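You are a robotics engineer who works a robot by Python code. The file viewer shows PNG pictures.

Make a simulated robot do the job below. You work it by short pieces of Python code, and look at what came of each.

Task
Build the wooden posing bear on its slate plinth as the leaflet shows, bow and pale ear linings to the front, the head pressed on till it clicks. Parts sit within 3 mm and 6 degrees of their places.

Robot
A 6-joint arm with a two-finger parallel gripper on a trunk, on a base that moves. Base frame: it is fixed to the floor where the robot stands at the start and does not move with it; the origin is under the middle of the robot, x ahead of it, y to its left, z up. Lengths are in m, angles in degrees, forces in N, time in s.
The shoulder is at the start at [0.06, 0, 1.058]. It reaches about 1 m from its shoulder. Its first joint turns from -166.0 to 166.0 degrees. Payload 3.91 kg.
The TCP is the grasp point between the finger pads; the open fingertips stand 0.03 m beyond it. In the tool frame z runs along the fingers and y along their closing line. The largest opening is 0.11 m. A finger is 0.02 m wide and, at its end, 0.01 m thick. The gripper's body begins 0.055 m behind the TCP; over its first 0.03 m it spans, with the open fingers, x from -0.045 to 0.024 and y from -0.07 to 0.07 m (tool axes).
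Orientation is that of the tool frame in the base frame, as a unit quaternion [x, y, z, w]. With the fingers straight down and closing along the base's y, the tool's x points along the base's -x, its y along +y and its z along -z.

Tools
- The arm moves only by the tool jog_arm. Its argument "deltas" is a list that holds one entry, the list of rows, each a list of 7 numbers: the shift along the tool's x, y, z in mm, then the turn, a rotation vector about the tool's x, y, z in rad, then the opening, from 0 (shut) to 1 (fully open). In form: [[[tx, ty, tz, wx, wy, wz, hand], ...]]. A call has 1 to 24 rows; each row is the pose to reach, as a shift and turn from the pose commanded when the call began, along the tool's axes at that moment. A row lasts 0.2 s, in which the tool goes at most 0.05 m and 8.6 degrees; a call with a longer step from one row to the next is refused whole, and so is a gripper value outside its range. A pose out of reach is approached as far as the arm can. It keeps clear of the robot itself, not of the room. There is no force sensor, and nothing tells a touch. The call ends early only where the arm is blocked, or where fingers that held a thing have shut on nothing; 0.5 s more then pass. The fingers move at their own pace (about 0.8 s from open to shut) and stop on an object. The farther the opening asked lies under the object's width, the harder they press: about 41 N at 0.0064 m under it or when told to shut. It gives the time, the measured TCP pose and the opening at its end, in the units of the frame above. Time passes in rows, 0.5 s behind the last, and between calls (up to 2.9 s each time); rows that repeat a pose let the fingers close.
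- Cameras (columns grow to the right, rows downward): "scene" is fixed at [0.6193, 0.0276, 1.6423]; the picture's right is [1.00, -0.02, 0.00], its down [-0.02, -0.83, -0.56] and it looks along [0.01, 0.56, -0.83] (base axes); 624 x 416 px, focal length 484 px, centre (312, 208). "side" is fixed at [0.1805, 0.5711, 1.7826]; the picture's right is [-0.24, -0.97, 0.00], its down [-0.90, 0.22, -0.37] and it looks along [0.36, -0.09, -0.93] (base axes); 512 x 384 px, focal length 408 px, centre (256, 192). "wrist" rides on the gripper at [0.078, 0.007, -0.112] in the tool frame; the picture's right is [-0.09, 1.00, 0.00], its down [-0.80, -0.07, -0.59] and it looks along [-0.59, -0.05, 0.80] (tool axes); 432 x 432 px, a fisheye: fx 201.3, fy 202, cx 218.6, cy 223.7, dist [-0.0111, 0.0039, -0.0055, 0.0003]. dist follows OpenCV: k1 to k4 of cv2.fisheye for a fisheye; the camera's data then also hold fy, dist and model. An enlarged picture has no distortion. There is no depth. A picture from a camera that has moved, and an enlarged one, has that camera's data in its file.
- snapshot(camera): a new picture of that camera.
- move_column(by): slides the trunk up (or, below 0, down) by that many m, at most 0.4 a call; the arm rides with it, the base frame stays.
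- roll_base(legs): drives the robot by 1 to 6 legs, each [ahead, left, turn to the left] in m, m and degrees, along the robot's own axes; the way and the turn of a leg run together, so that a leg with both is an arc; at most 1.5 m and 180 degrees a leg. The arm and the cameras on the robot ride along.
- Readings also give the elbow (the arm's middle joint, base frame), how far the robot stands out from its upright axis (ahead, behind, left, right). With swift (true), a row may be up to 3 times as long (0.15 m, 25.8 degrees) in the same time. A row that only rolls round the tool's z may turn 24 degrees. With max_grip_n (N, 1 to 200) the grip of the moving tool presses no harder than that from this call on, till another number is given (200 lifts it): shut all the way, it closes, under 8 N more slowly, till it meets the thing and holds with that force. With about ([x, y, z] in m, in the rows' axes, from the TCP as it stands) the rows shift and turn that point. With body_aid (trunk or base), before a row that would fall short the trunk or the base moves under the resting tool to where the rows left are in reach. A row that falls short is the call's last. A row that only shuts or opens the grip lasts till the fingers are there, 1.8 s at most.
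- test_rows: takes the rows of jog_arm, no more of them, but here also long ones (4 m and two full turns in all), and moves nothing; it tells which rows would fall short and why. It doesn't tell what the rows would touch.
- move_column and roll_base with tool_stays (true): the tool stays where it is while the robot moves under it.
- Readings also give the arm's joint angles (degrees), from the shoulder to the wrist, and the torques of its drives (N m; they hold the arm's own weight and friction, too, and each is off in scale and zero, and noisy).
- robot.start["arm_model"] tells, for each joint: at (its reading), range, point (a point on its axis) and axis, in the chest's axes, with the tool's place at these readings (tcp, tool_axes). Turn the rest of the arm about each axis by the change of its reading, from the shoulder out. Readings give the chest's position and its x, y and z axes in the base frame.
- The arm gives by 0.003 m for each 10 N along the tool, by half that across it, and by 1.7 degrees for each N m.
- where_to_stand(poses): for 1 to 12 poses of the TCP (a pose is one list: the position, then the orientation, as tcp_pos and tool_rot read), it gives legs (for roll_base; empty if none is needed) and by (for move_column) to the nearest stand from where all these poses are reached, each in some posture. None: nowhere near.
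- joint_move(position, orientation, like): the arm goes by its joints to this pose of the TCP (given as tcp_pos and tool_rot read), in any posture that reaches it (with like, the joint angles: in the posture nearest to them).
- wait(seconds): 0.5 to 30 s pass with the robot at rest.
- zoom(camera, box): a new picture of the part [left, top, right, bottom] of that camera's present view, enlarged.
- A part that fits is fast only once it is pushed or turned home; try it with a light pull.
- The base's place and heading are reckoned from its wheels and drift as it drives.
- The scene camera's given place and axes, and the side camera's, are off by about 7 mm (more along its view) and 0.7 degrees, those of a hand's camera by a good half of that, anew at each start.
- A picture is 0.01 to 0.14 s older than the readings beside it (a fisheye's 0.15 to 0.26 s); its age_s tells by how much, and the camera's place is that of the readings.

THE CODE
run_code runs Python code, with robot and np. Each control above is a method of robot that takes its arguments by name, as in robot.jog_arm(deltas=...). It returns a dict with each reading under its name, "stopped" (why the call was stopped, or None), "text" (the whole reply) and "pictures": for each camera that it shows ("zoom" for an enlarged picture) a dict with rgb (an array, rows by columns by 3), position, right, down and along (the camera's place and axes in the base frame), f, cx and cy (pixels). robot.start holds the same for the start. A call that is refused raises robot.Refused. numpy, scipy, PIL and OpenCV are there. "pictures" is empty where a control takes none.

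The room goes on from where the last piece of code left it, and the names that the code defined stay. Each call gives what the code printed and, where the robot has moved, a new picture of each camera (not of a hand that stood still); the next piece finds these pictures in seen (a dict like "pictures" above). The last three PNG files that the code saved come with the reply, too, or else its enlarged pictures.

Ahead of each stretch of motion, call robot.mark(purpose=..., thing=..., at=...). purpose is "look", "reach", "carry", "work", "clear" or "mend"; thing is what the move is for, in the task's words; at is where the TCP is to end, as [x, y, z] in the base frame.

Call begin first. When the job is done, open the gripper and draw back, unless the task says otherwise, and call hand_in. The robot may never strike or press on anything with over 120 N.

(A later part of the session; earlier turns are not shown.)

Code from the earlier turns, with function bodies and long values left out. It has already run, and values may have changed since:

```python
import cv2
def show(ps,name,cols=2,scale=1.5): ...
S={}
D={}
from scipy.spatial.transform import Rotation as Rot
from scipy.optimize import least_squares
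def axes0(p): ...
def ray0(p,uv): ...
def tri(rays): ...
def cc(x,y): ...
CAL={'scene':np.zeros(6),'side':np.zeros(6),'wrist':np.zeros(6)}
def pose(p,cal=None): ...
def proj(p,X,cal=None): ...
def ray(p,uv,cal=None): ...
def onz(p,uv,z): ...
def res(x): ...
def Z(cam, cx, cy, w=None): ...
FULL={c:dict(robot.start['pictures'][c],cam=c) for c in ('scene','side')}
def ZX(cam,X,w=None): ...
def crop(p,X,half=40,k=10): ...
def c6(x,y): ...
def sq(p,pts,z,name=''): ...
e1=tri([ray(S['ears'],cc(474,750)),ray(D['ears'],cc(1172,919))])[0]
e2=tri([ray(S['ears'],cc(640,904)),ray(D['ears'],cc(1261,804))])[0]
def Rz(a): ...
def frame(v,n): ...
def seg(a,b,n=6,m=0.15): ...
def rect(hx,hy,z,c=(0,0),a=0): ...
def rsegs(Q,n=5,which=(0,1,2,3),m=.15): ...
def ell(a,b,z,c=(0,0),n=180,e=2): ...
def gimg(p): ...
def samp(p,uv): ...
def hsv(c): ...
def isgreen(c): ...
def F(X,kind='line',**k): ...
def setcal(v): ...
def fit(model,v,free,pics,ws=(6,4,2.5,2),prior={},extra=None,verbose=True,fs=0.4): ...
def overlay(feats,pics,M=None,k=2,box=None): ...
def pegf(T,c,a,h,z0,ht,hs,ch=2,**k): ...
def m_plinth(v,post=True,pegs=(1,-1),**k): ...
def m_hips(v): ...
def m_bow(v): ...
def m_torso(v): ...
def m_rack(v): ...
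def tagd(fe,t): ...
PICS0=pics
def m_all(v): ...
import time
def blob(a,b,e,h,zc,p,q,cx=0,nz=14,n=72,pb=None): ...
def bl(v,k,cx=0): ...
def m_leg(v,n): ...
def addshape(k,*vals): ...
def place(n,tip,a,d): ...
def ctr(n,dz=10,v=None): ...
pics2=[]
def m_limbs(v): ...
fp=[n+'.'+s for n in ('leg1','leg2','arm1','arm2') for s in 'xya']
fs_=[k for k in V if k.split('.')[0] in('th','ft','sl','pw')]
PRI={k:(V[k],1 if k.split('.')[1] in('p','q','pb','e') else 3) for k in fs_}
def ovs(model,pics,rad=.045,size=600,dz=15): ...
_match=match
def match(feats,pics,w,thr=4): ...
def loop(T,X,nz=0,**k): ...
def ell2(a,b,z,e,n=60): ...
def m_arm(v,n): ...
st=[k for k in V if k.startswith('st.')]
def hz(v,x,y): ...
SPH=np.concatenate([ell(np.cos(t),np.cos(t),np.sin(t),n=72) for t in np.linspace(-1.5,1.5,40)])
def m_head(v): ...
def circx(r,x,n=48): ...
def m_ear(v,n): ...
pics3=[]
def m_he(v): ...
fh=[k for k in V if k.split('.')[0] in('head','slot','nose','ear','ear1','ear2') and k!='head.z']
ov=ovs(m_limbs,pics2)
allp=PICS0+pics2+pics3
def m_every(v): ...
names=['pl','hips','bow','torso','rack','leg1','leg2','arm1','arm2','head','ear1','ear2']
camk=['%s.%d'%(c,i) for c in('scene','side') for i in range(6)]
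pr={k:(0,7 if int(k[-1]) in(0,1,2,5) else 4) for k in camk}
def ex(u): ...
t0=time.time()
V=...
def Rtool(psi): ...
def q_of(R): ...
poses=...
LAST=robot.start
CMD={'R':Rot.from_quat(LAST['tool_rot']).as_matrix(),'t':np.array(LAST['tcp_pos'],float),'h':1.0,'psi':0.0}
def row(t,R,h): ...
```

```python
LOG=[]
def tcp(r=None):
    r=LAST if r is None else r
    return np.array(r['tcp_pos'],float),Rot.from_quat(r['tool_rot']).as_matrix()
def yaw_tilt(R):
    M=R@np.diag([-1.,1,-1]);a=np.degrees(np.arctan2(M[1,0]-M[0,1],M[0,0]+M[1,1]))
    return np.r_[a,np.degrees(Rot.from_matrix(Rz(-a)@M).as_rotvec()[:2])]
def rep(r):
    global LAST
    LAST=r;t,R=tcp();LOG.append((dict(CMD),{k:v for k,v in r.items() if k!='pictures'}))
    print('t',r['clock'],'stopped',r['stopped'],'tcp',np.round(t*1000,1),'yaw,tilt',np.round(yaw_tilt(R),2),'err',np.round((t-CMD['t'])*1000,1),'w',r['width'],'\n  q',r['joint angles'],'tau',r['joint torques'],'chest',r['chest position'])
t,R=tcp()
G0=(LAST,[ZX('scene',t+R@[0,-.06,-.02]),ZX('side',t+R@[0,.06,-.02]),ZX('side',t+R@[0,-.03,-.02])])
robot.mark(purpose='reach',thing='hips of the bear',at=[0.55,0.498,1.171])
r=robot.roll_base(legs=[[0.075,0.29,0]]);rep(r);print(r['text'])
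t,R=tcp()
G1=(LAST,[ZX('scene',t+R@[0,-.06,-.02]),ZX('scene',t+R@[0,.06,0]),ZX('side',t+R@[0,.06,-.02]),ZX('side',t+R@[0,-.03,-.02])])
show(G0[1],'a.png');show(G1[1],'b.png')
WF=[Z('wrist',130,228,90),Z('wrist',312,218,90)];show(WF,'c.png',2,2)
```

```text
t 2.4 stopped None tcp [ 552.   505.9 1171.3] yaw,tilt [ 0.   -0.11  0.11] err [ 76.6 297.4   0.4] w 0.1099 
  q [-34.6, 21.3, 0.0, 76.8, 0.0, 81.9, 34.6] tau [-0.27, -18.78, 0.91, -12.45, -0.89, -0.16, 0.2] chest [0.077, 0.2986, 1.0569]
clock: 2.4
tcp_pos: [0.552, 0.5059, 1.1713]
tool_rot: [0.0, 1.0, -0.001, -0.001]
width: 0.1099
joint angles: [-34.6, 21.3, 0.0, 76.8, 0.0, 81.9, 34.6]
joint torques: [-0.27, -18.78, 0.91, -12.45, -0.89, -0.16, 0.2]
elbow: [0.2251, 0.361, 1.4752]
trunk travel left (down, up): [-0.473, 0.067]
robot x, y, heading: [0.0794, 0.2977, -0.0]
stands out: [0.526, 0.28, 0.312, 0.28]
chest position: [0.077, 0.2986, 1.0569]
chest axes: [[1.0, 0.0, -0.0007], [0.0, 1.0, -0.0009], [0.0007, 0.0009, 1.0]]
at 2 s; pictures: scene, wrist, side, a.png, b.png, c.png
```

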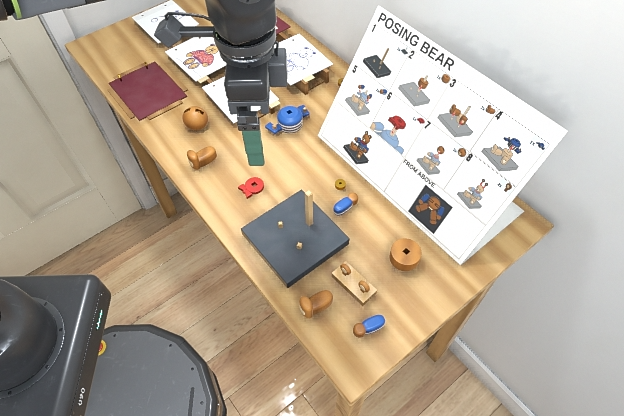

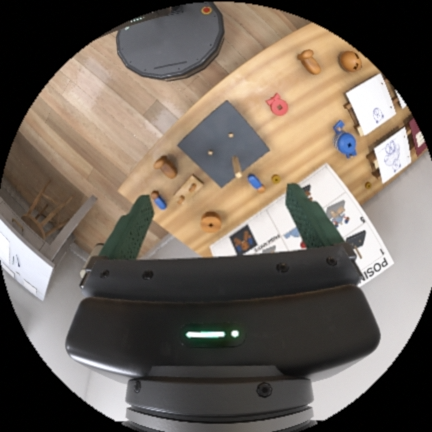

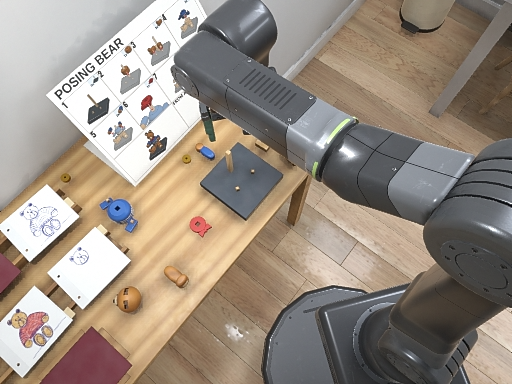

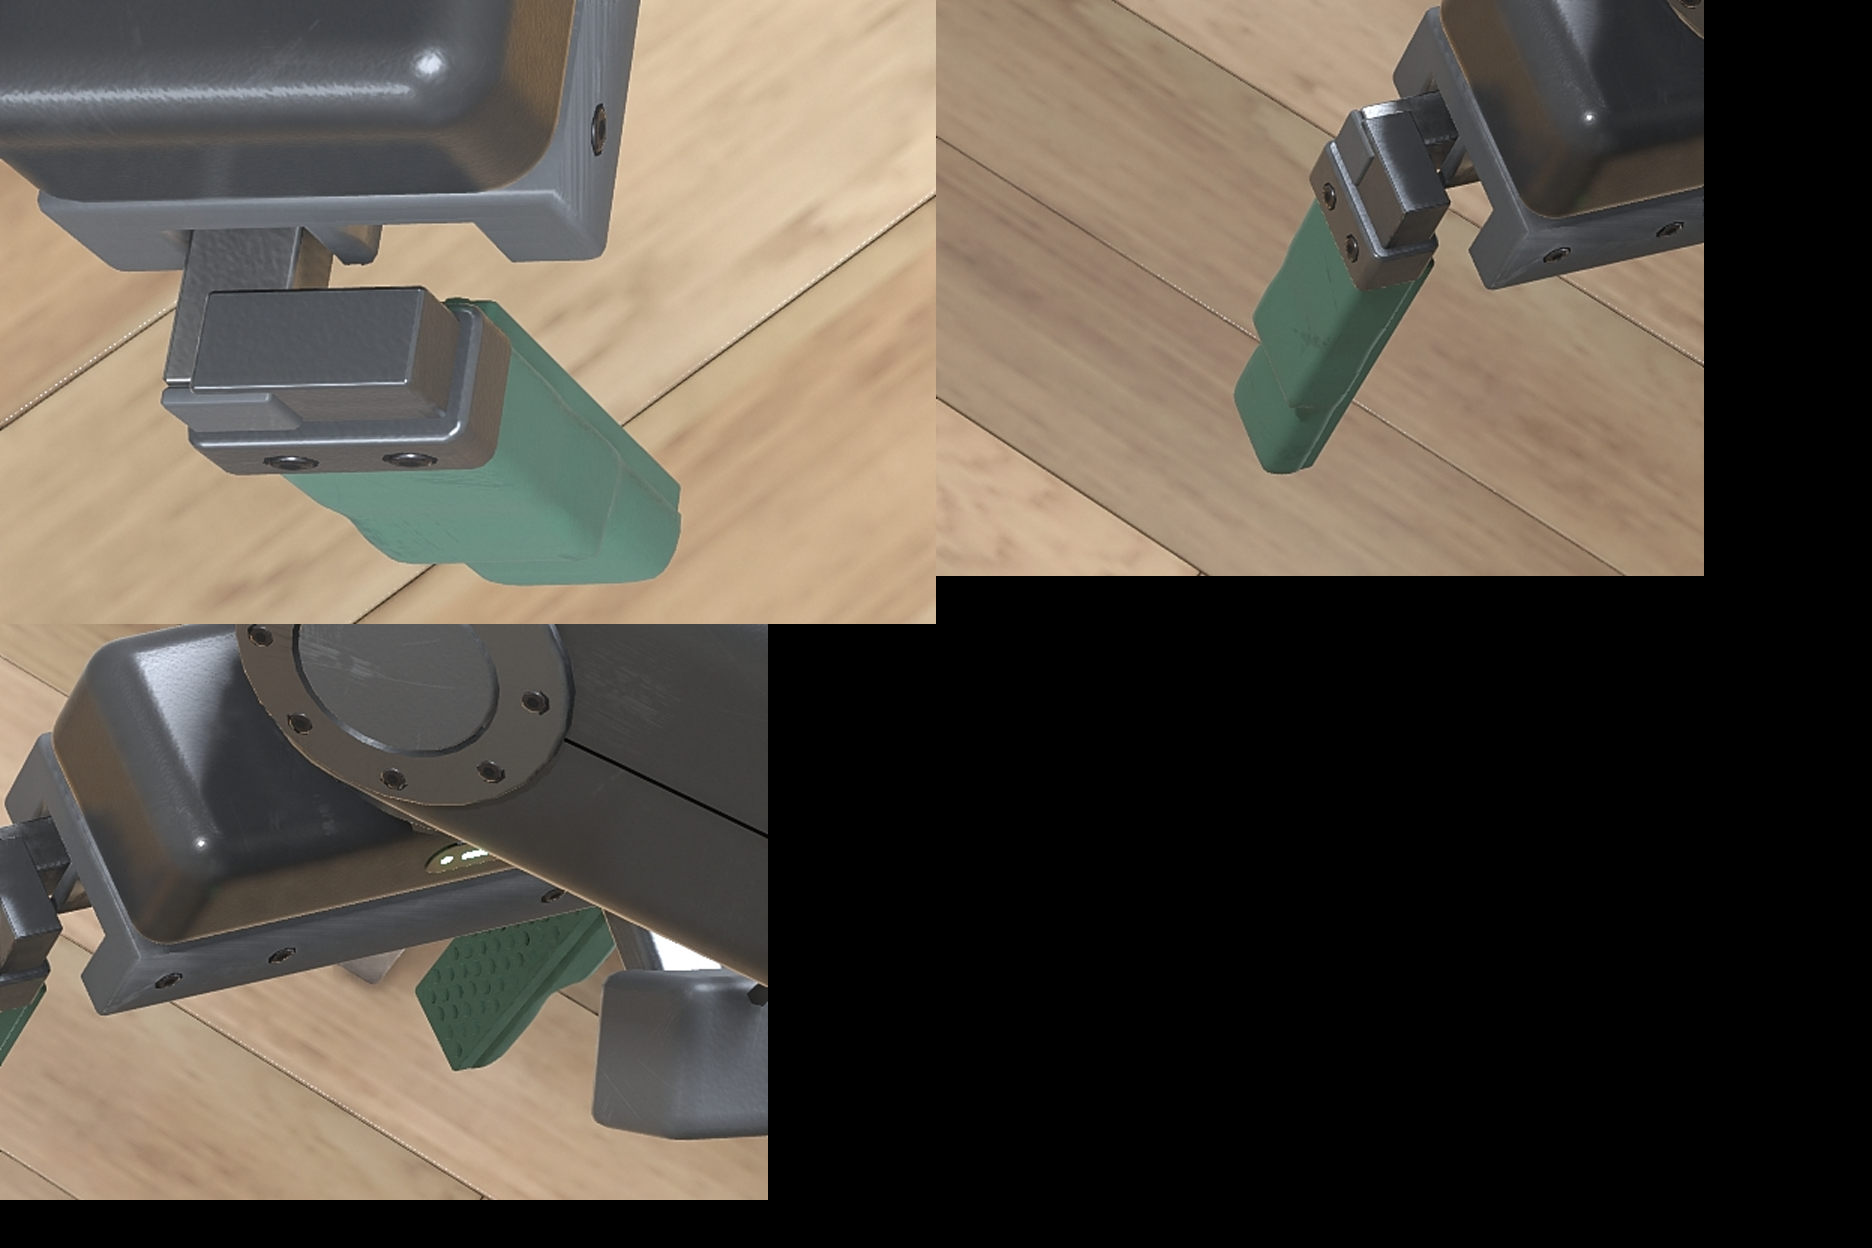

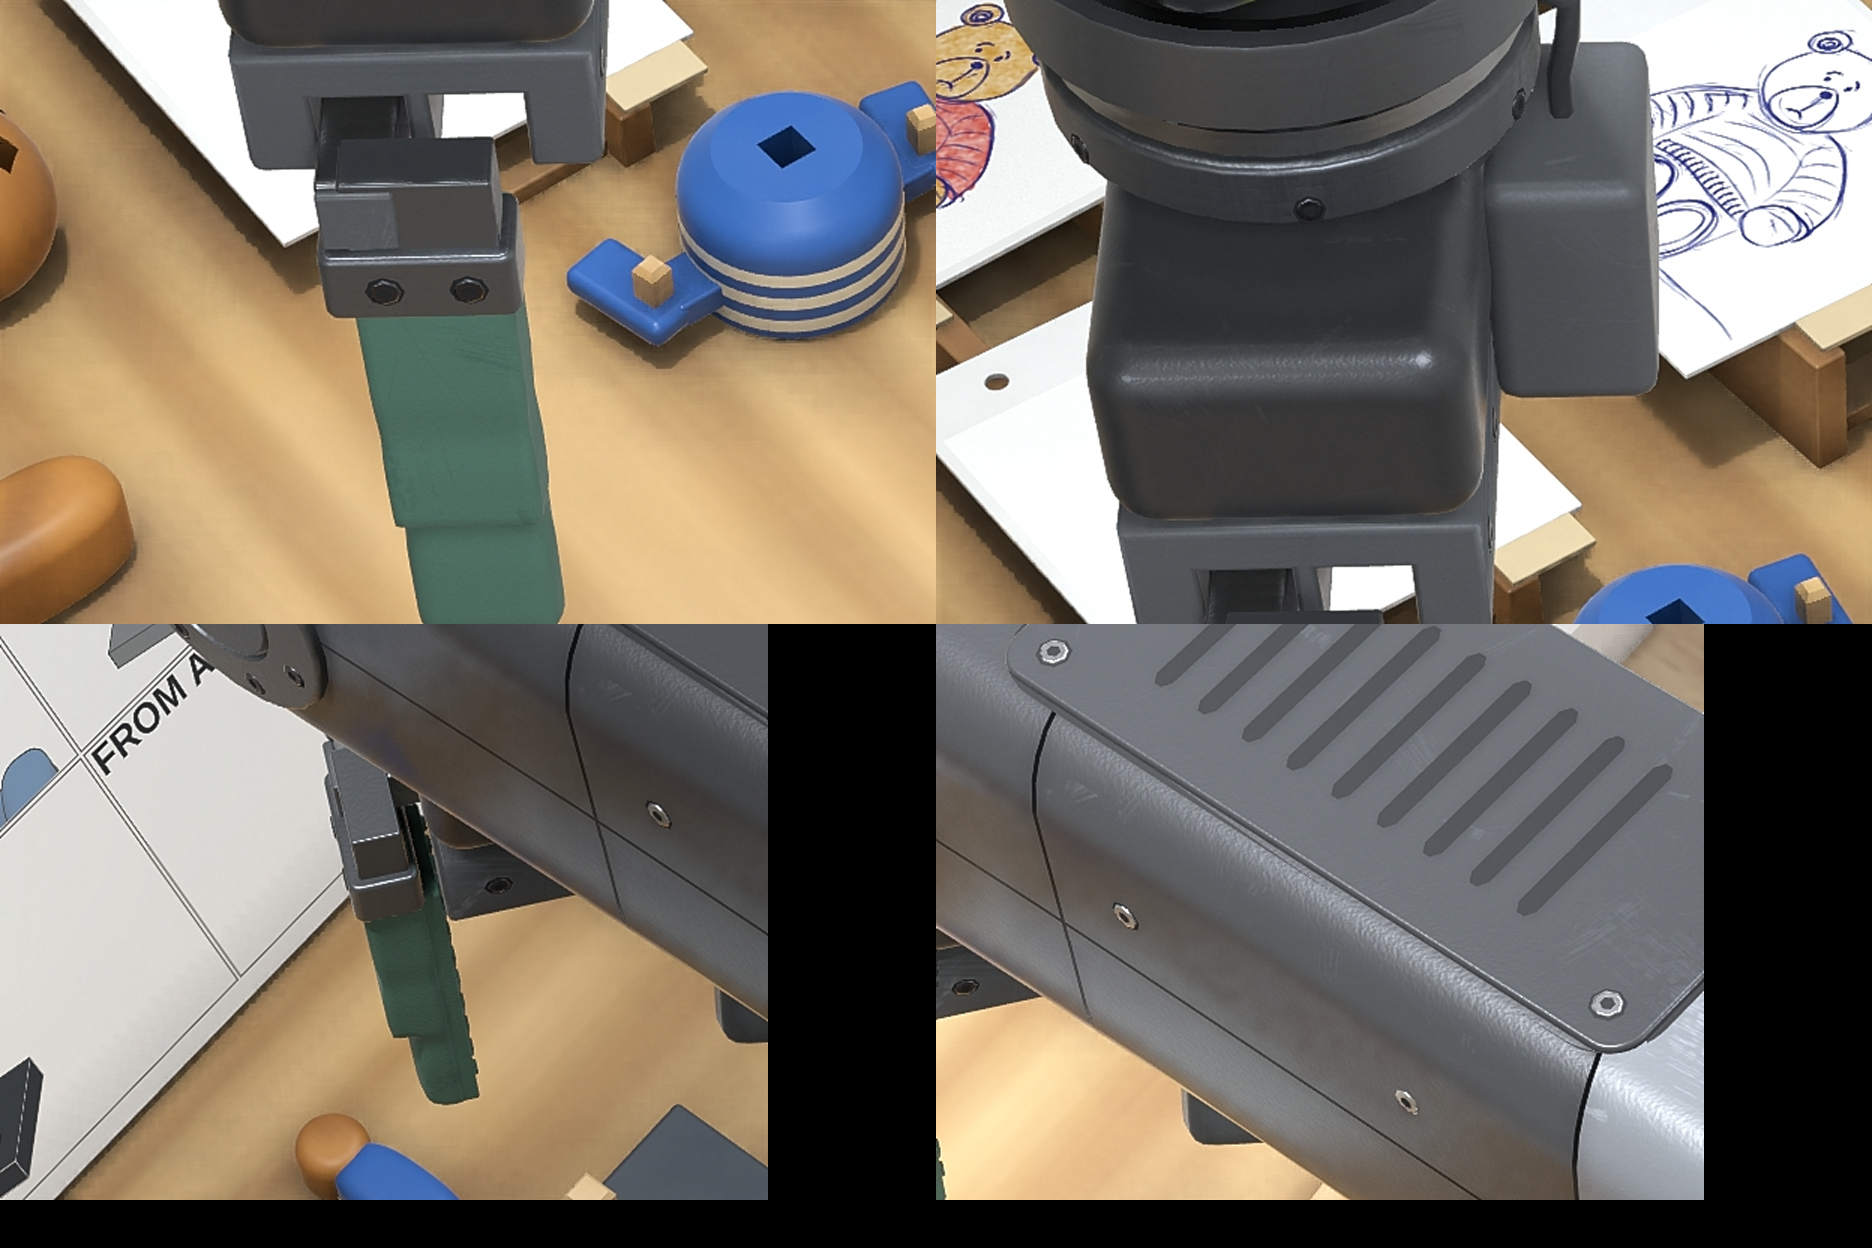

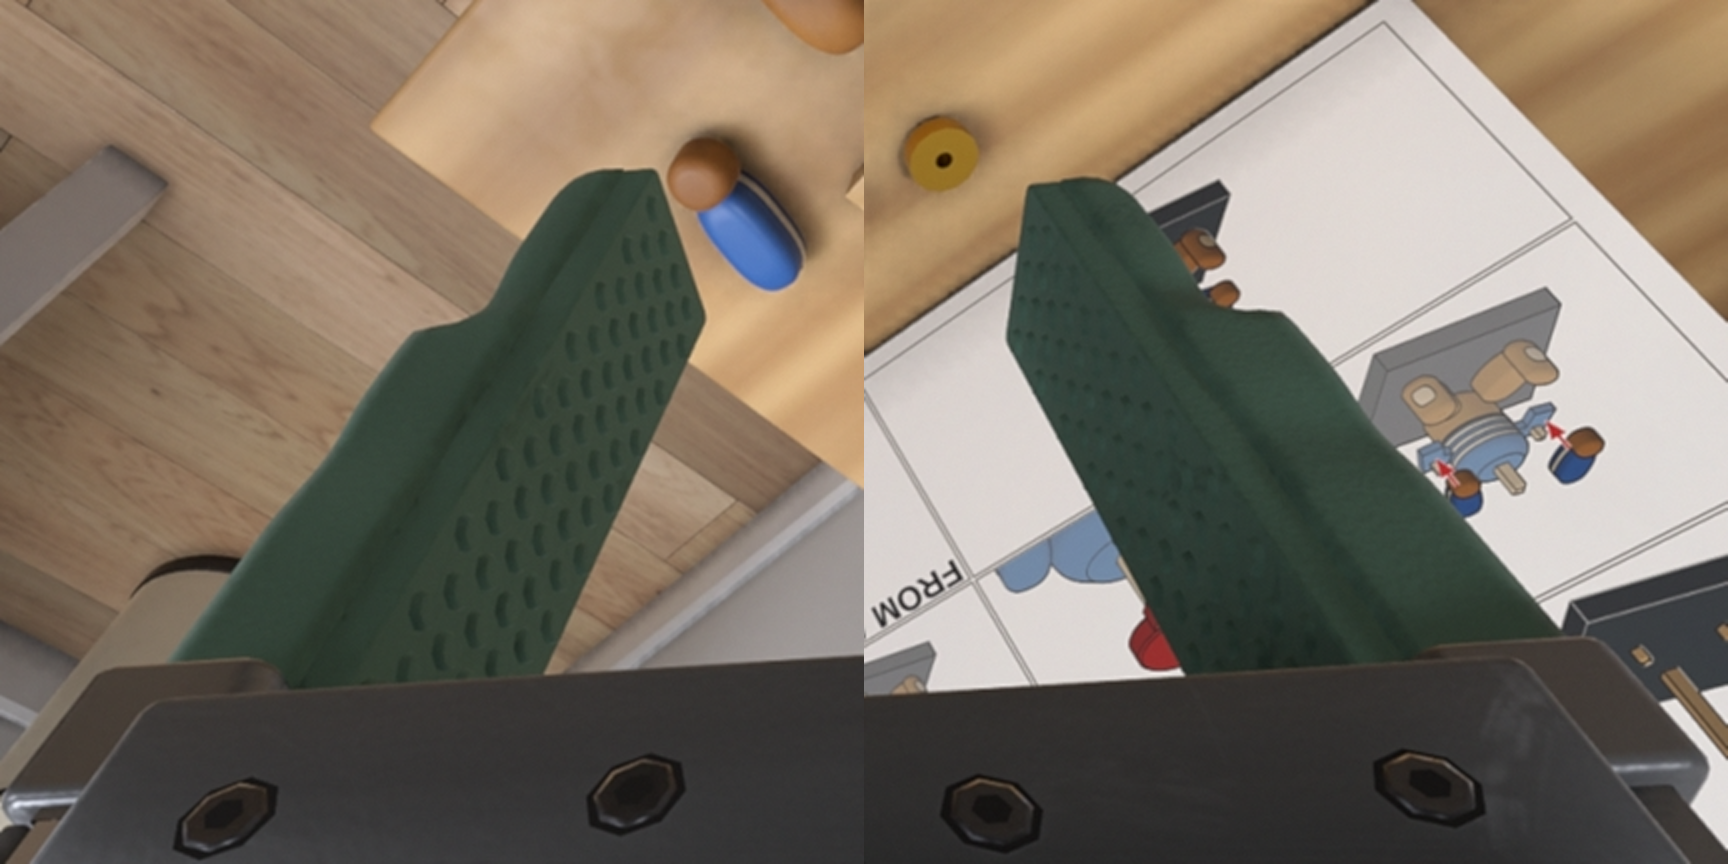

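```python
t,R=tcp();CMD.update(t=t.copy(),R=Rtool(0.0),psi=0.0)
FL=np.diag([-1.,1,-1])
w0=robot.start['pictures']['wrist']
MR=FL@Rot.from_quat(robot.start['tool_rot']).as_matrix().T@axes0(w0)   # camera axes in the upright hand frame
MT=np.array([-78.,7,112])
print('mount now',FL@R.T@(WF[0]['position']-t)*1000)
CURV={}
def setcal(v):
    CURV['v']=v
    for c in ('scene','side','wrist'):
        if c+'.0' in v: CAL[c]=np.array([v['%s.%d'%(c,i)] for i in range(6)])/1000
def getRT(v,n):
    R=Rz(v[n+'.a'])@Rot.from_rotvec(np.radians([v.get(n+'.rx',0),v.get(n+'.ry',0),0])).as_matrix()
    return R,np.array([v[n+'.x'],v[n+'.y'],v[n+'.z']])
def setRT(v,n,R,t):
    a=yaw_tilt(R@FL);v.update({n+'.x':t[0],n+'.y':t[1],n+'.z':t[2],n+'.a':a[0],n+'.rx':a[1],n+'.ry':a[2]})
def pose(p,cal=None):
    cal=CAL if cal is None else cal
    c=cal[p['cam']]
    if p['cam']=='wrist':
        R,t=getRT(CURV['v'],p['st']);R0=R@MR;o=(t+R@MT)/1000
    else:
        if 'R0' not in p: p['R0']=axes0(p)
        R0=p['R0'];o=np.array(p['position'])
    return R0@cv2.Rodrigues(np.array(c[:3],float))[0], o+R0@c[3:6]
def fish(X,st):
    R,o=pose({'cam':'wrist','st':st});Y=(np.atleast_2d(X)-o)@R
    rr=np.hypot(Y[:,0],Y[:,1]);th=np.arctan2(rr,Y[:,2]);k=w0['dist']
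    td=th*(1+k[0]*th**2+k[1]*th**4+k[2]*th**6+k[3]*th**8)
    return np.stack([201.3*td*Y[:,0]/rr+218.6,202*td*Y[:,1]/rr+223.7],1),np.linalg.norm(Y,axis=1)
def ZW(X,st,rad=.04,tag=None):
    uv,d=fish(np.array(X),st);p=Z('wrist',uv[0,0],uv[0,1],max(72,2*201*rad/d[0]));p['st']=st;p['tag']=tag;return p
for i in range(6): V['wrist.%d'%i]=0.
setRT(V,'s1',R@FL,t*1000);V['s1.w']=109.9;setcal(V)
W1=[ZW(ctr(n,z),'s1',rad,n) for n,z,rad in(('pl',30,.09),('hips',15,.04),('bow',5,.04),('torso',20,.06),('leg1',10,.04),('leg2',10,.04),('arm1',10,.04),('arm2',10,.04),('head',20,.04),('ear1',0,.04),('ear2',0,.04))]
k6=lambda n:[n+'.'+s for s in('x','y','z','a','rx','ry')]
k4=lambda n:k6(n)[:4]
print([round(V[k],2) for k in k6('s1')])
fe=m_every(V)
show(overlay(fe,W1[:6],None,1.4),'a.png',3,1)
```

```text
mount now [-79.5231   5.4769 111.4524]
[np.float64(552.0), np.float64(505.9), np.float64(1171.3), np.float64(0.0), np.float64(-0.11), np.float64(0.11)]
at 2 s; pictures: a.png
```

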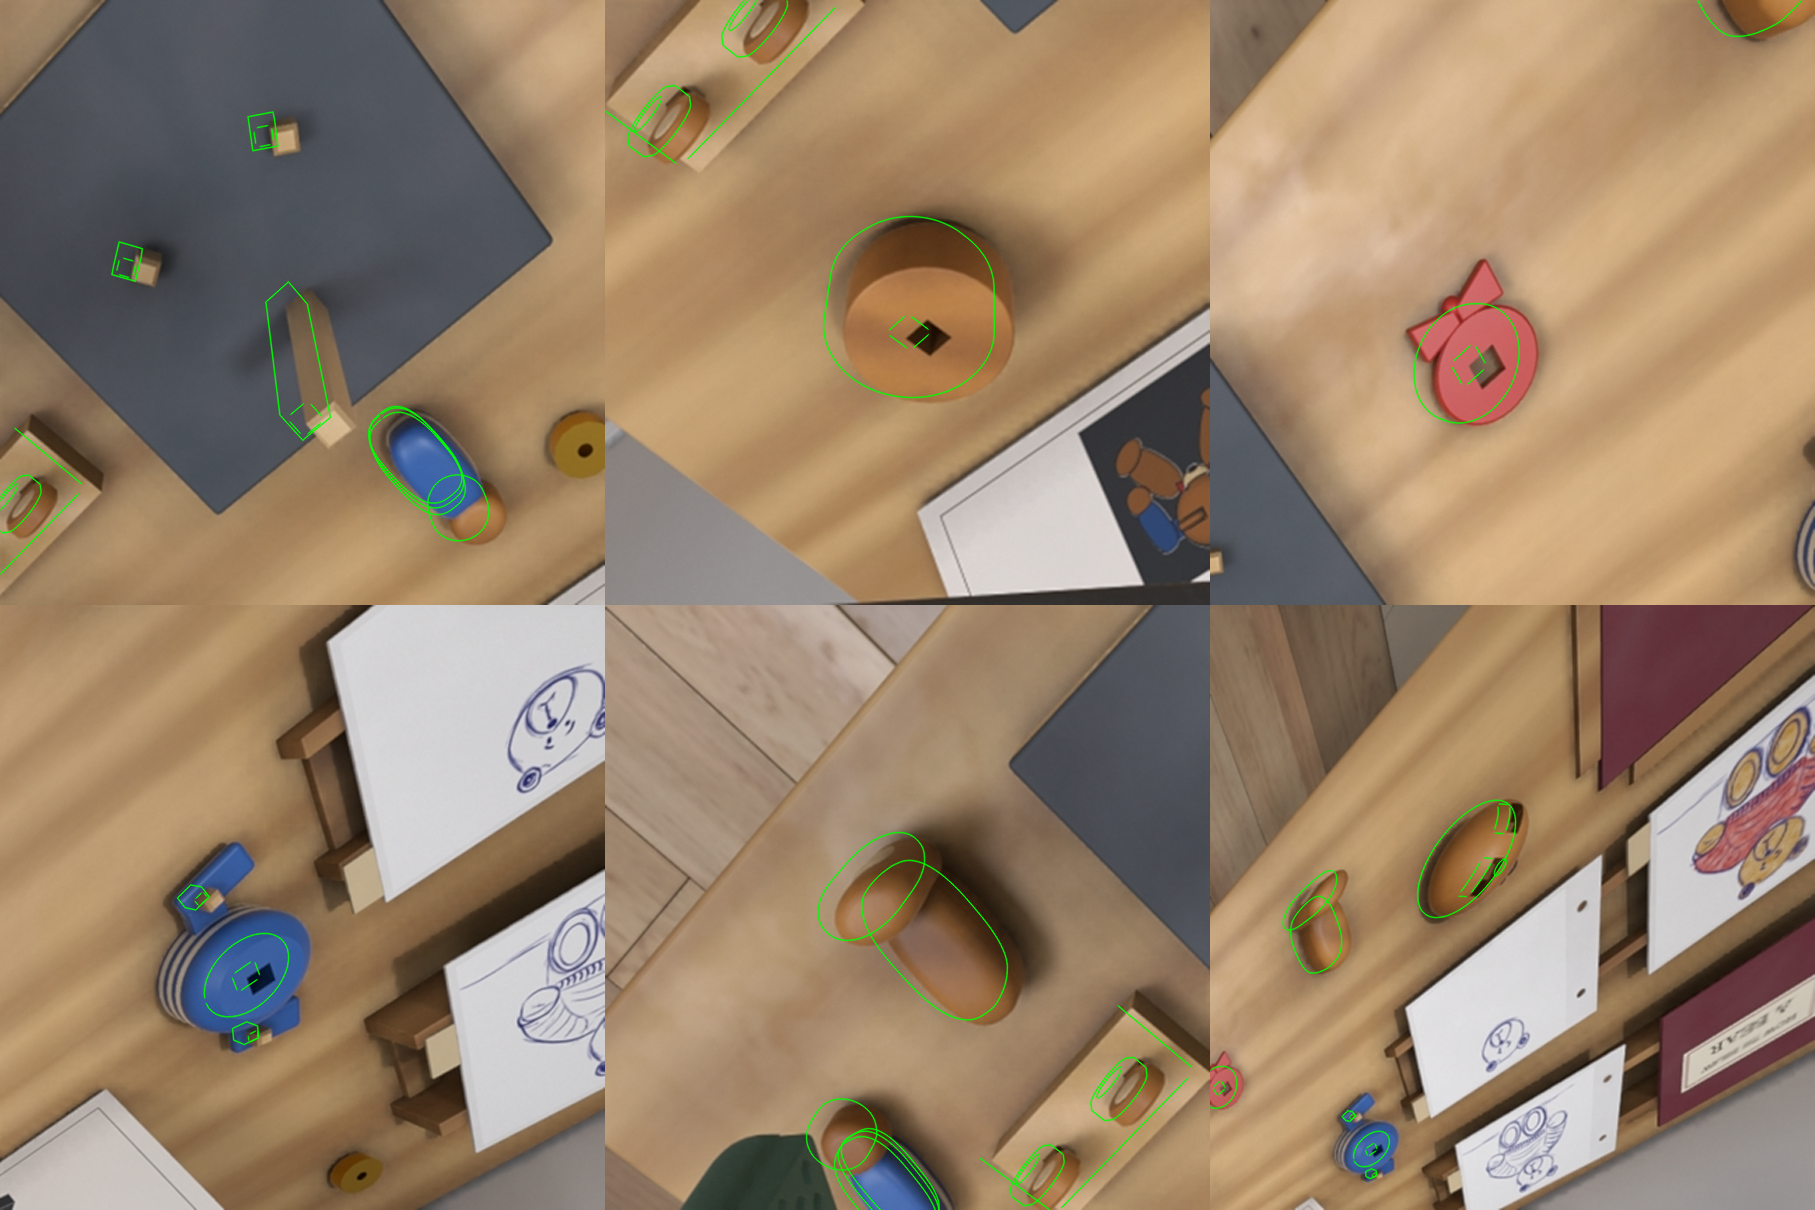

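```python
def rrect(hx,y0,y1,r,z,n=5):
    pts=[[hx,y0,z],[-hx,y0,z]]
    for a in np.linspace(0,np.pi/2,n):
        for s in(1,-1): pts.append([s*(hx-r+r*np.cos(a)),y1-r+r*np.sin(a),z])
    return np.array(pts)
def box(x0,x1,y0,y1,z0,z1): return np.array([[x,y,z] for x in(x0,x1) for y in(y0,y1) for z in(z0,z1)],float)
def m_grip(v,st,sides=(1,-1),active=True,occ=[]):
    T=frame(v,st);w=v[st+'.w']/2+v['f.dw'];fe=[];zt=v['f.zt']
    for s in (1,-1):
        S_=lambda X:T((X+[0,w,0])*[1,s,1])
        px,bx,tp=v['f.px'],v['f.bx'],v['f.tp']
        X=np.r_[box(-px,px,0,v['f.py'],zt,zt),box(-px-tp,px+tp,0,v['f.py'],zt+50,zt+50),rrect(bx,v['f.py'],v['f.t'],v['f.r'],zt+v['f.z1']),rrect(bx-.3,v['f.py'],v['f.t']-v['f.c'],v['f.r'],zt+v['f.z0']),rrect(bx+tp,v['f.py'],v['f.t2'],v['f.r'],zt+50)]
        fe.append(F(S_(X),'sil' if (s in sides and active) else 'hid',col='green',name='fin',occ=['fin','up','body']+occ,n=100))
        fe.append(F(S_(np.r_[box(-12,12,8,18,zt+19,zt+20),box(-14,14,8,19,zt+50,zt+70)]),'hid',name='up'))
        fe.append(F(S_(box(-16,16,0,24,zt+49,zt+100)),'hid',name='up'))
    fe.append(F(T(box(-30,30,-72,72,55,125)),'hid',name='body'))
    return fe
V.update({'f.dw':0,'f.zt':-30,'f.px':9,'f.bx':10,'f.tp':1,'f.py':3,'f.t':10,'f.t2':11,'f.r':3,'f.z1':2,'f.z0':0,'f.c':2})
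V['s1.y']-=7;V['s1.x']-=2
V=fit(m_every,V,k6('s1')[:3],W1,ws=(8,5),fs=2)
V=fit(m_every,V,k6('s1'),W1,ws=(4,2.5,2))
for p in WF: p['st']='s1';p['tag']='s1'
t1,R1=tcp()
GP1=[ZX('scene',t1+R1@[0,-.06,.02]),ZX('side',t1+R1@[0,.06,.02])]
for p in GP1: p['tag']='s1'
fe=m_grip(V,'s1')
show(overlay(fe,WF+GP1,None,1.5),'a.png',2,1)
```

```text
n 1173 med 0.54 s1.x=550.77(0.06) s1.y=499.42(0.05) s1.z=1168.10(0.12)
n 1148 med 0.17 s1.x=548.57(0.08) s1.y=497.61(0.06) s1.z=1167.31(0.03) s1.a=0.06(0.00) s1.rx=0.17(0.01) s1.ry=-0.28(0.01)
at 2 s; pictures: a.png
```

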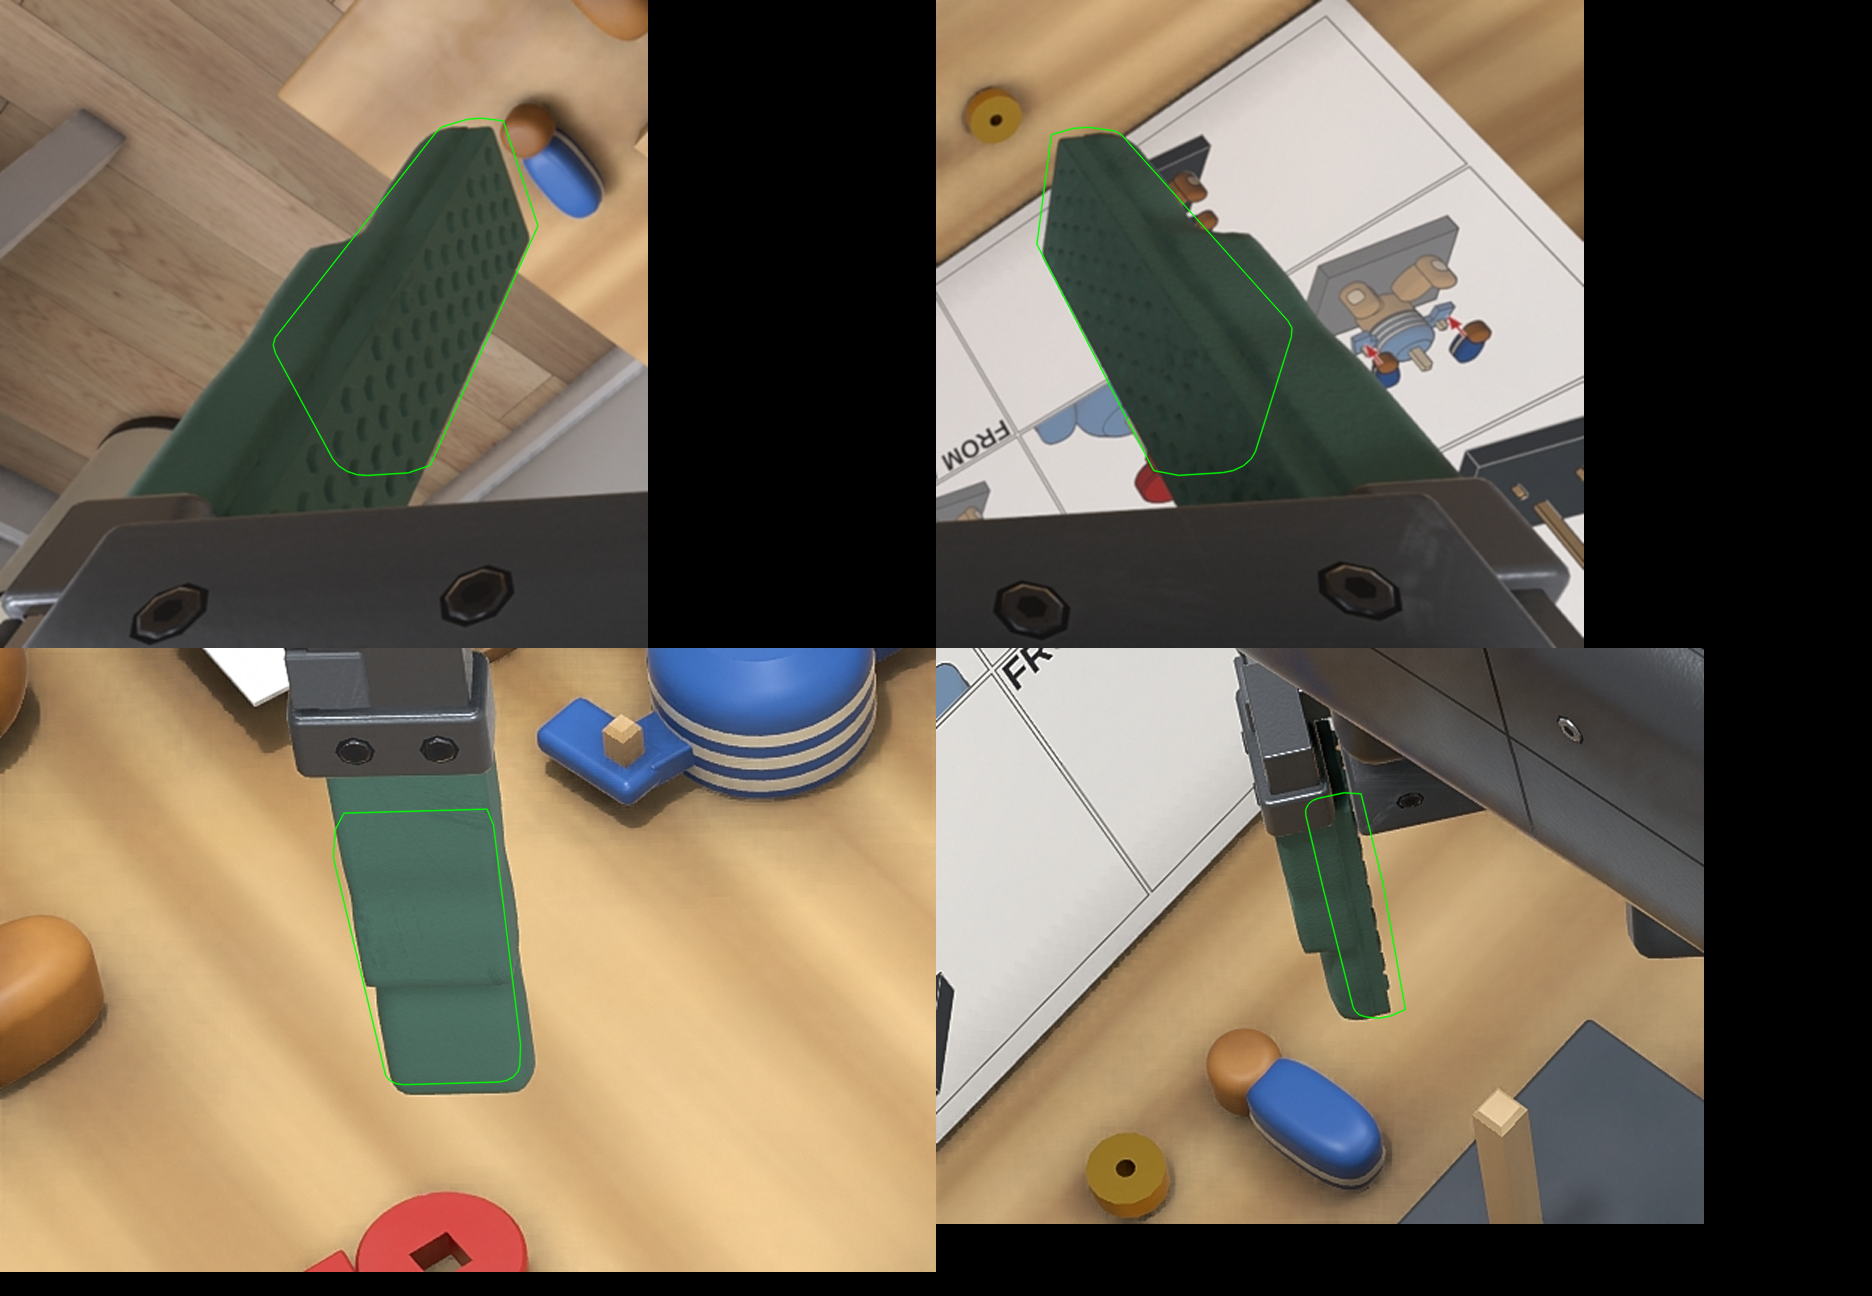

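```python
t0_,R0_=tcp(G0[0]);setRT(V,'s0',R0_@FL,t0_*1000);V['s0.w']=109.9
for p in G0[1]: p['tag']='s0'
def m_g01(v): return tagd(m_grip(v,'s0'),'s0')+tagd(m_grip(v,'s1'),'s1')
Rc,oc=pose(W1[0])
V['f.dw']=.8;V['f.zt']=-29
V=fit(m_g01,V,k6('s0')[:3]+k6('s1')[:3],G0[1]+GP1,ws=(20,12,6),fs=2)
V['s1.rx']=-.05;V['s1.ry']=.05
def remount(st,Rc,oc):
    R,t=getRT(V,st);R0=R@MR;o=(t+R@MT)/1000
    c=np.r_[Rot.from_matrix(R0.T@Rc).as_rotvec(),R0.T@(oc-o)]*1000
    for i in range(6): V['wrist.%d'%i]=c[i]
    setcal(V);print(c)
remount('s1',Rc,oc)
fk=[k for k in V if k.startswith('f.')]
wk=['wrist.%d'%i for i in range(6)]
prg={k:(V[k],1) for k in fk};prg['f.zt']=(-30,.5)
prg.update({k:(0,4) for k in wk})
for s in('s0','s1'): prg.update({s+'.rx':(-.05,.1),s+'.ry':(.05,.1),s+'.a':(0,.3)})
def m_b1(v): return m_every(v)+m_g01(v)
V=fit(m_b1,V,k6('s0')+k6('s1')+wk+fk,G0[1]+GP1+WF+W1,ws=(10,6),prior=prg,fs=1.5)
V=fit(m_b1,V,k6('s0')+k6('s1')+wk+fk,G0[1]+GP1+WF+W1,ws=(3,2),prior=prg)
ps=WF+GP1+G0[1][::2]
show([overlay(m_grip(V,p['tag']),[p],match(m_grip(V,p['tag']),[p],2),1)[0] for p in ps],'a.png',3,1)
```

```text
n 114 med 0.54 s0.x=470.50(0.12) s0.y=204.92(0.16) s0.z=1173.10(0.27) s1.x=550.12(0.25) s1.y=499.27(0.14) s1.z=1162.78(0.24)
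[-5.4557  3.4933  2.5903 -2.2745  0.8131 -4.4825]
n 1326 med 0.21 s0.x=470.30(0.15) s0.y=204.54(0.15) s0.z=1173.65(0.63) s0.a=-0.03(0.13) s0.rx=-0.04(0.10) s0.ry=0.05(0.10) s1.x=550.17(0.23) s1.y=499.31(0.19) s1.z=1164.55(0.64) s1.a=0.06(0.15) s1.rx=0.02(0.09) s1.ry=0.01(0.09) wrist.0=-4.51(1.69) wrist.1=1.92(2.11) wrist.2=1.54(2.23) wrist.3=-1.85(0.46) wrist.4=-0.03(0.54) wrist.5=-3.16(0.58) f.dw=0.79(0.20) f.zt=-30.04(0.50) f.px=8.57(0.25) f.bx=9.47(0.25) f.tp=0.04(0.49) f.py=3.13(0.92) f.t=10.75(0.27) f.t2=10.69(0.94) f.r=2.76(0.54) f.z1=1.90(0.53) f.z0=0.26(0.61) f.c=1.82(0.84)
n 1274 med 0.16 s0.x=470.25(0.07) s0.y=204.57(0.06) s0.z=1173.57(0.52) s0.a=-0.04(0.06) s0.rx=-0.08(0.09) s0.ry=0.05(0.09) s1.x=550.12(0.14) s1.y=499.28(0.08) s1.z=1164.61(0.52) s1.a=0.13(0.11) s1.rx=0.15(0.08) s1.ry=0.08(0.09) wrist.0=-6.25(1.53) wrist.1=0.03(1.74) wrist.2=1.59(1.57) wrist.3=-1.79(0.28) wrist.4=-0.38(0.41) wrist.5=-3.02(0.44) f.dw=0.75(0.08) f.zt=-29.93(0.50) f.px=8.55(0.06) f.bx=9.48(0.13) f.tp=-0.03(0.16) f.py=3.16(0.74) f.t=10.68(0.10) f.t2=10.48(0.71) f.r=2.85(0.27) f.z1=1.73(0.23) f.z0=0.28(0.36) f.c=1.60(0.47)
at 2 s; pictures: a.png
```

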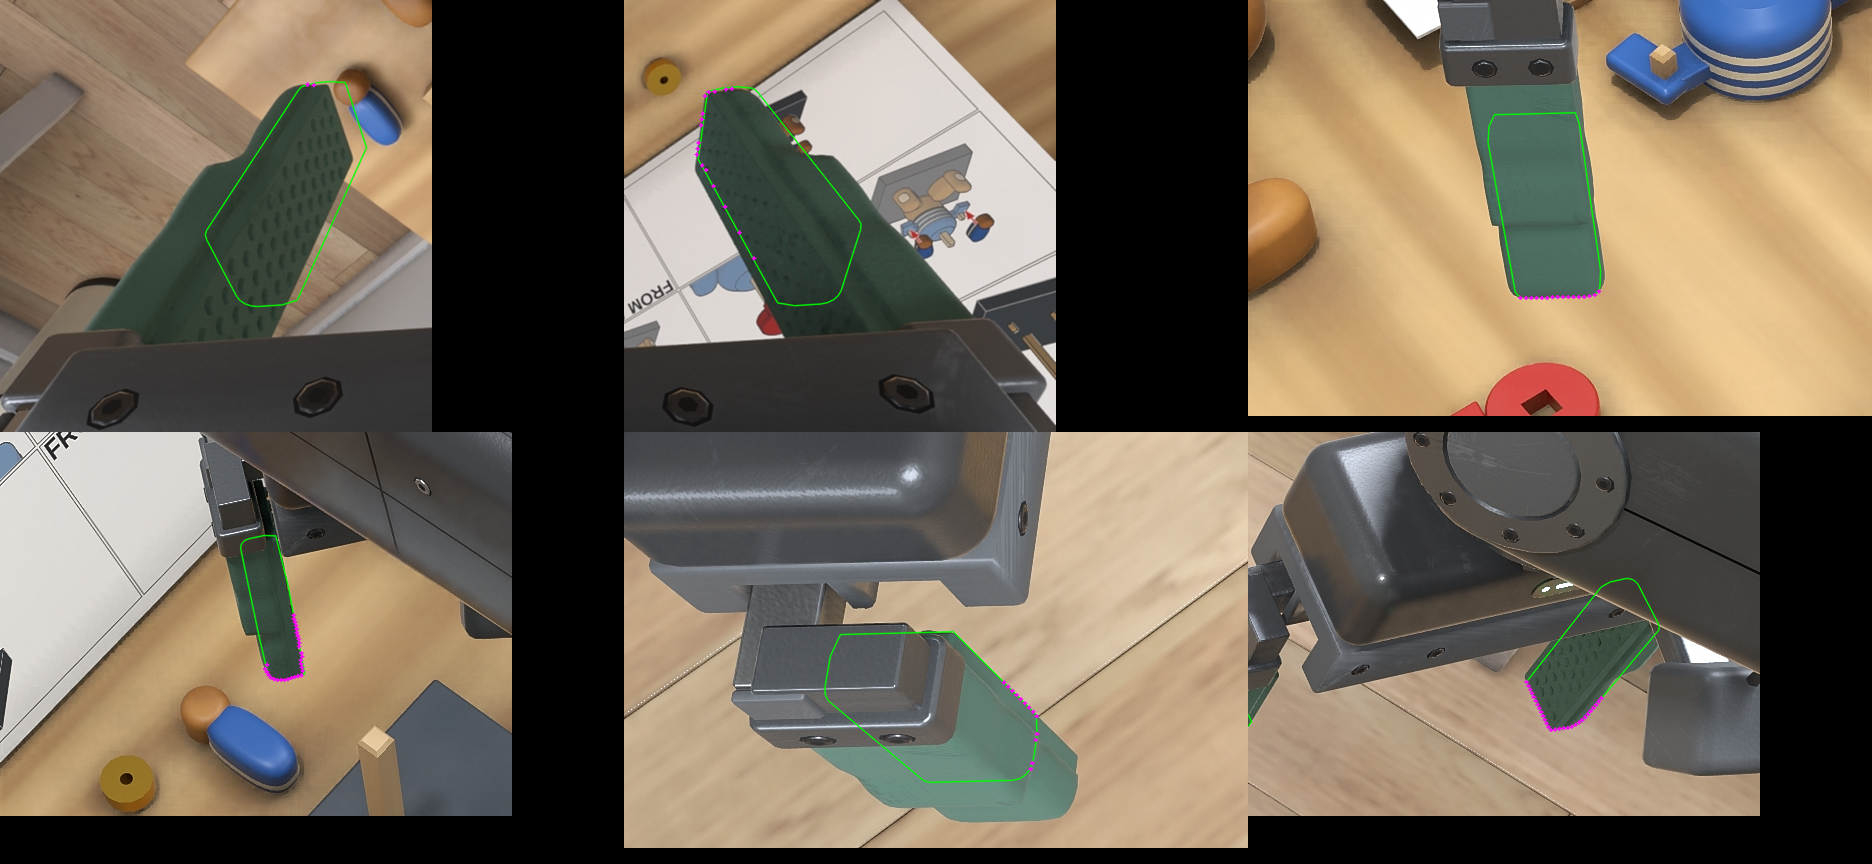

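```python
def gp(v,st,name,sx,sy):
    w=v[st+'.w']/2
    if name=='pad': X=[sx*v['f.px'],sy*(w+v['f.dw']),v['f.zt']]
    if name=='so': X=[sx*v['g.sx'],sy*v['g.so'],v['g.sz']]
    if name=='si': X=[sx*v['g.sx'],sy*v['g.si'],v['g.sz']]
    if name=='car': X=[sx*v['g.cx'],sy*(w+v['g.cy']),v['g.cz']]
    return frame(v,st)(X)
PT=[(WF[0],'s1','pad',-1,-1,(654/2,169/2)),(WF[0],'s1','pad',1,-1,(706/2,319/2)),(WF[1],'s1','pad',-1,1,(165/2,185/2)),(WF[1],'s1','pad',1,1,(143/2,340/2)),
(G0[1][2],'s0','pad',1,-1,cc(415,991)),(G0[1][2],'s0','pad',-1,-1,cc(455,1071)),(G0[1][1],'s0','pad',-1,1,cc(1312,467)),(G0[1][0],'s0','pad',1,-1,cc(680,486)),
(GP1[1],'s1','pad',-1,1,cc(1390,1013-24)),
(WF[0],'s1','so',-1,-1,(226/2,817/2)),(WF[0],'s1','si',-1,-1,(636/2,794/2)),(WF[1],'s1','si',-1,1,(127/2,813/2)),(WF[1],'s1','so',-1,1,(565/2,787/2)),
(G0[1][2],'s0','so',-1,1,cc(168,980)),(G0[1][2],'s0','si',-1,1,cc(282,955)),(G0[1][2],'s0','si',-1,-1,cc(553,895)),(GP1[1],'s1','so',-1,1,cc(1410,800-24)),
(G0[1][0],'s0','so',1,-1,cc(598,130)),(G0[1][0],'s0','car',-1,-1,cc(290,462)),(G0[1][0],'s0','car',1,-1,cc(410,459)),
(GP1[0],'s1','car',-1,-1,cc(354,751-24)),(GP1[0],'s1','car',1,-1,cc(439,749-24)),(G0[1][1],'s0','car',1,1,cc(1329,196)),(G0[1][1],'s0','car',-1,1,cc(1352,249))]
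V.update({'g.sx':21,'g.so':55,'g.si':28,'g.sz':62,'g.cx':6,'g.cy':20,'g.cz':45})
gk=[k for k in V if k.startswith('g.')]
def ptres(u): return np.concatenate([proj(p,gp(u,st,nm,sx,sy))-uv for p,st,nm,sx,sy,uv in PT])
def solve(v,free,fun):
    x0=np.array([v[k] for k in free],float)
    def r(dx):
        u=dict(v);u.update(zip(free,x0+dx));setcal(u);return fun(u)
    s=least_squares(r,np.zeros(len(free)),jac=lambda dx:(lambda f0:np.stack([(r(dx+1e-3*e)-f0)/1e-3 for e in np.eye(len(free))],1))(r(dx)))
    u=dict(v);u.update(zip(free,x0+s.x));setcal(u)
    print(' '.join('%s=%.2f'%(k,u[k]) for k in free));return u
prg['f.zt']=(-30,3)
def f1(u):
    R,o=pose(W1[0])
    return np.r_[ptres(u),(o-oc)*1000/.3,Rot.from_matrix(R.T@Rc).as_rotvec()*1000/.6,[(u[k]-m)/s for k,(m,s) in prg.items()]]
V=solve(V,k6('s0')+k6('s1')+wk+gk+['f.px','f.dw','f.zt'],f1)
print(ptres(V).reshape(-1,2).round(1).tolist())
```

```text
s0.x=474.54 s0.y=200.50 s0.z=1166.18 s0.a=0.04 s0.rx=-0.07 s0.ry=0.07 s1.x=550.10 s1.y=498.61 s1.z=1166.71 s1.a=0.03 s1.rx=-0.04 s1.ry=0.06 wrist.0=-5.40 wrist.1=4.13 wrist.2=2.09 wrist.3=-0.57 wrist.4=-2.01 wrist.5=-1.40 g.sx=23.44 g.so=46.66 g.si=25.54 g.sz=65.33 g.cx=5.62 g.cy=17.38 g.cz=49.91 f.px=9.79 f.dw=1.77 f.zt=-29.96
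[[0.4, 0.2], [-0.1, 0.1], [0.3, -0.3], [0.3, 0.3], [-0.4, -0.7], [-0.7, 0.2], [-0.9, 0.3], [-0.3, 0.5], [1.4, -1.0], [0.0, 0.1], [0.3, -0.5], [-0.1, -0.1], [0.6, -0.1], [-0.1, 0.4], [-0.3, -0.0], [0.7, -0.9], [1.7, -0.9], [-0.4, 0.0], [-0.0, 0.1], [0.1, -0.0], [-0.1, -0.0], [0.1, -0.0], [0.1, 0.2], [-0.0, -0.3]]
at 2 s; pictures: none, as the robot has not moved
```

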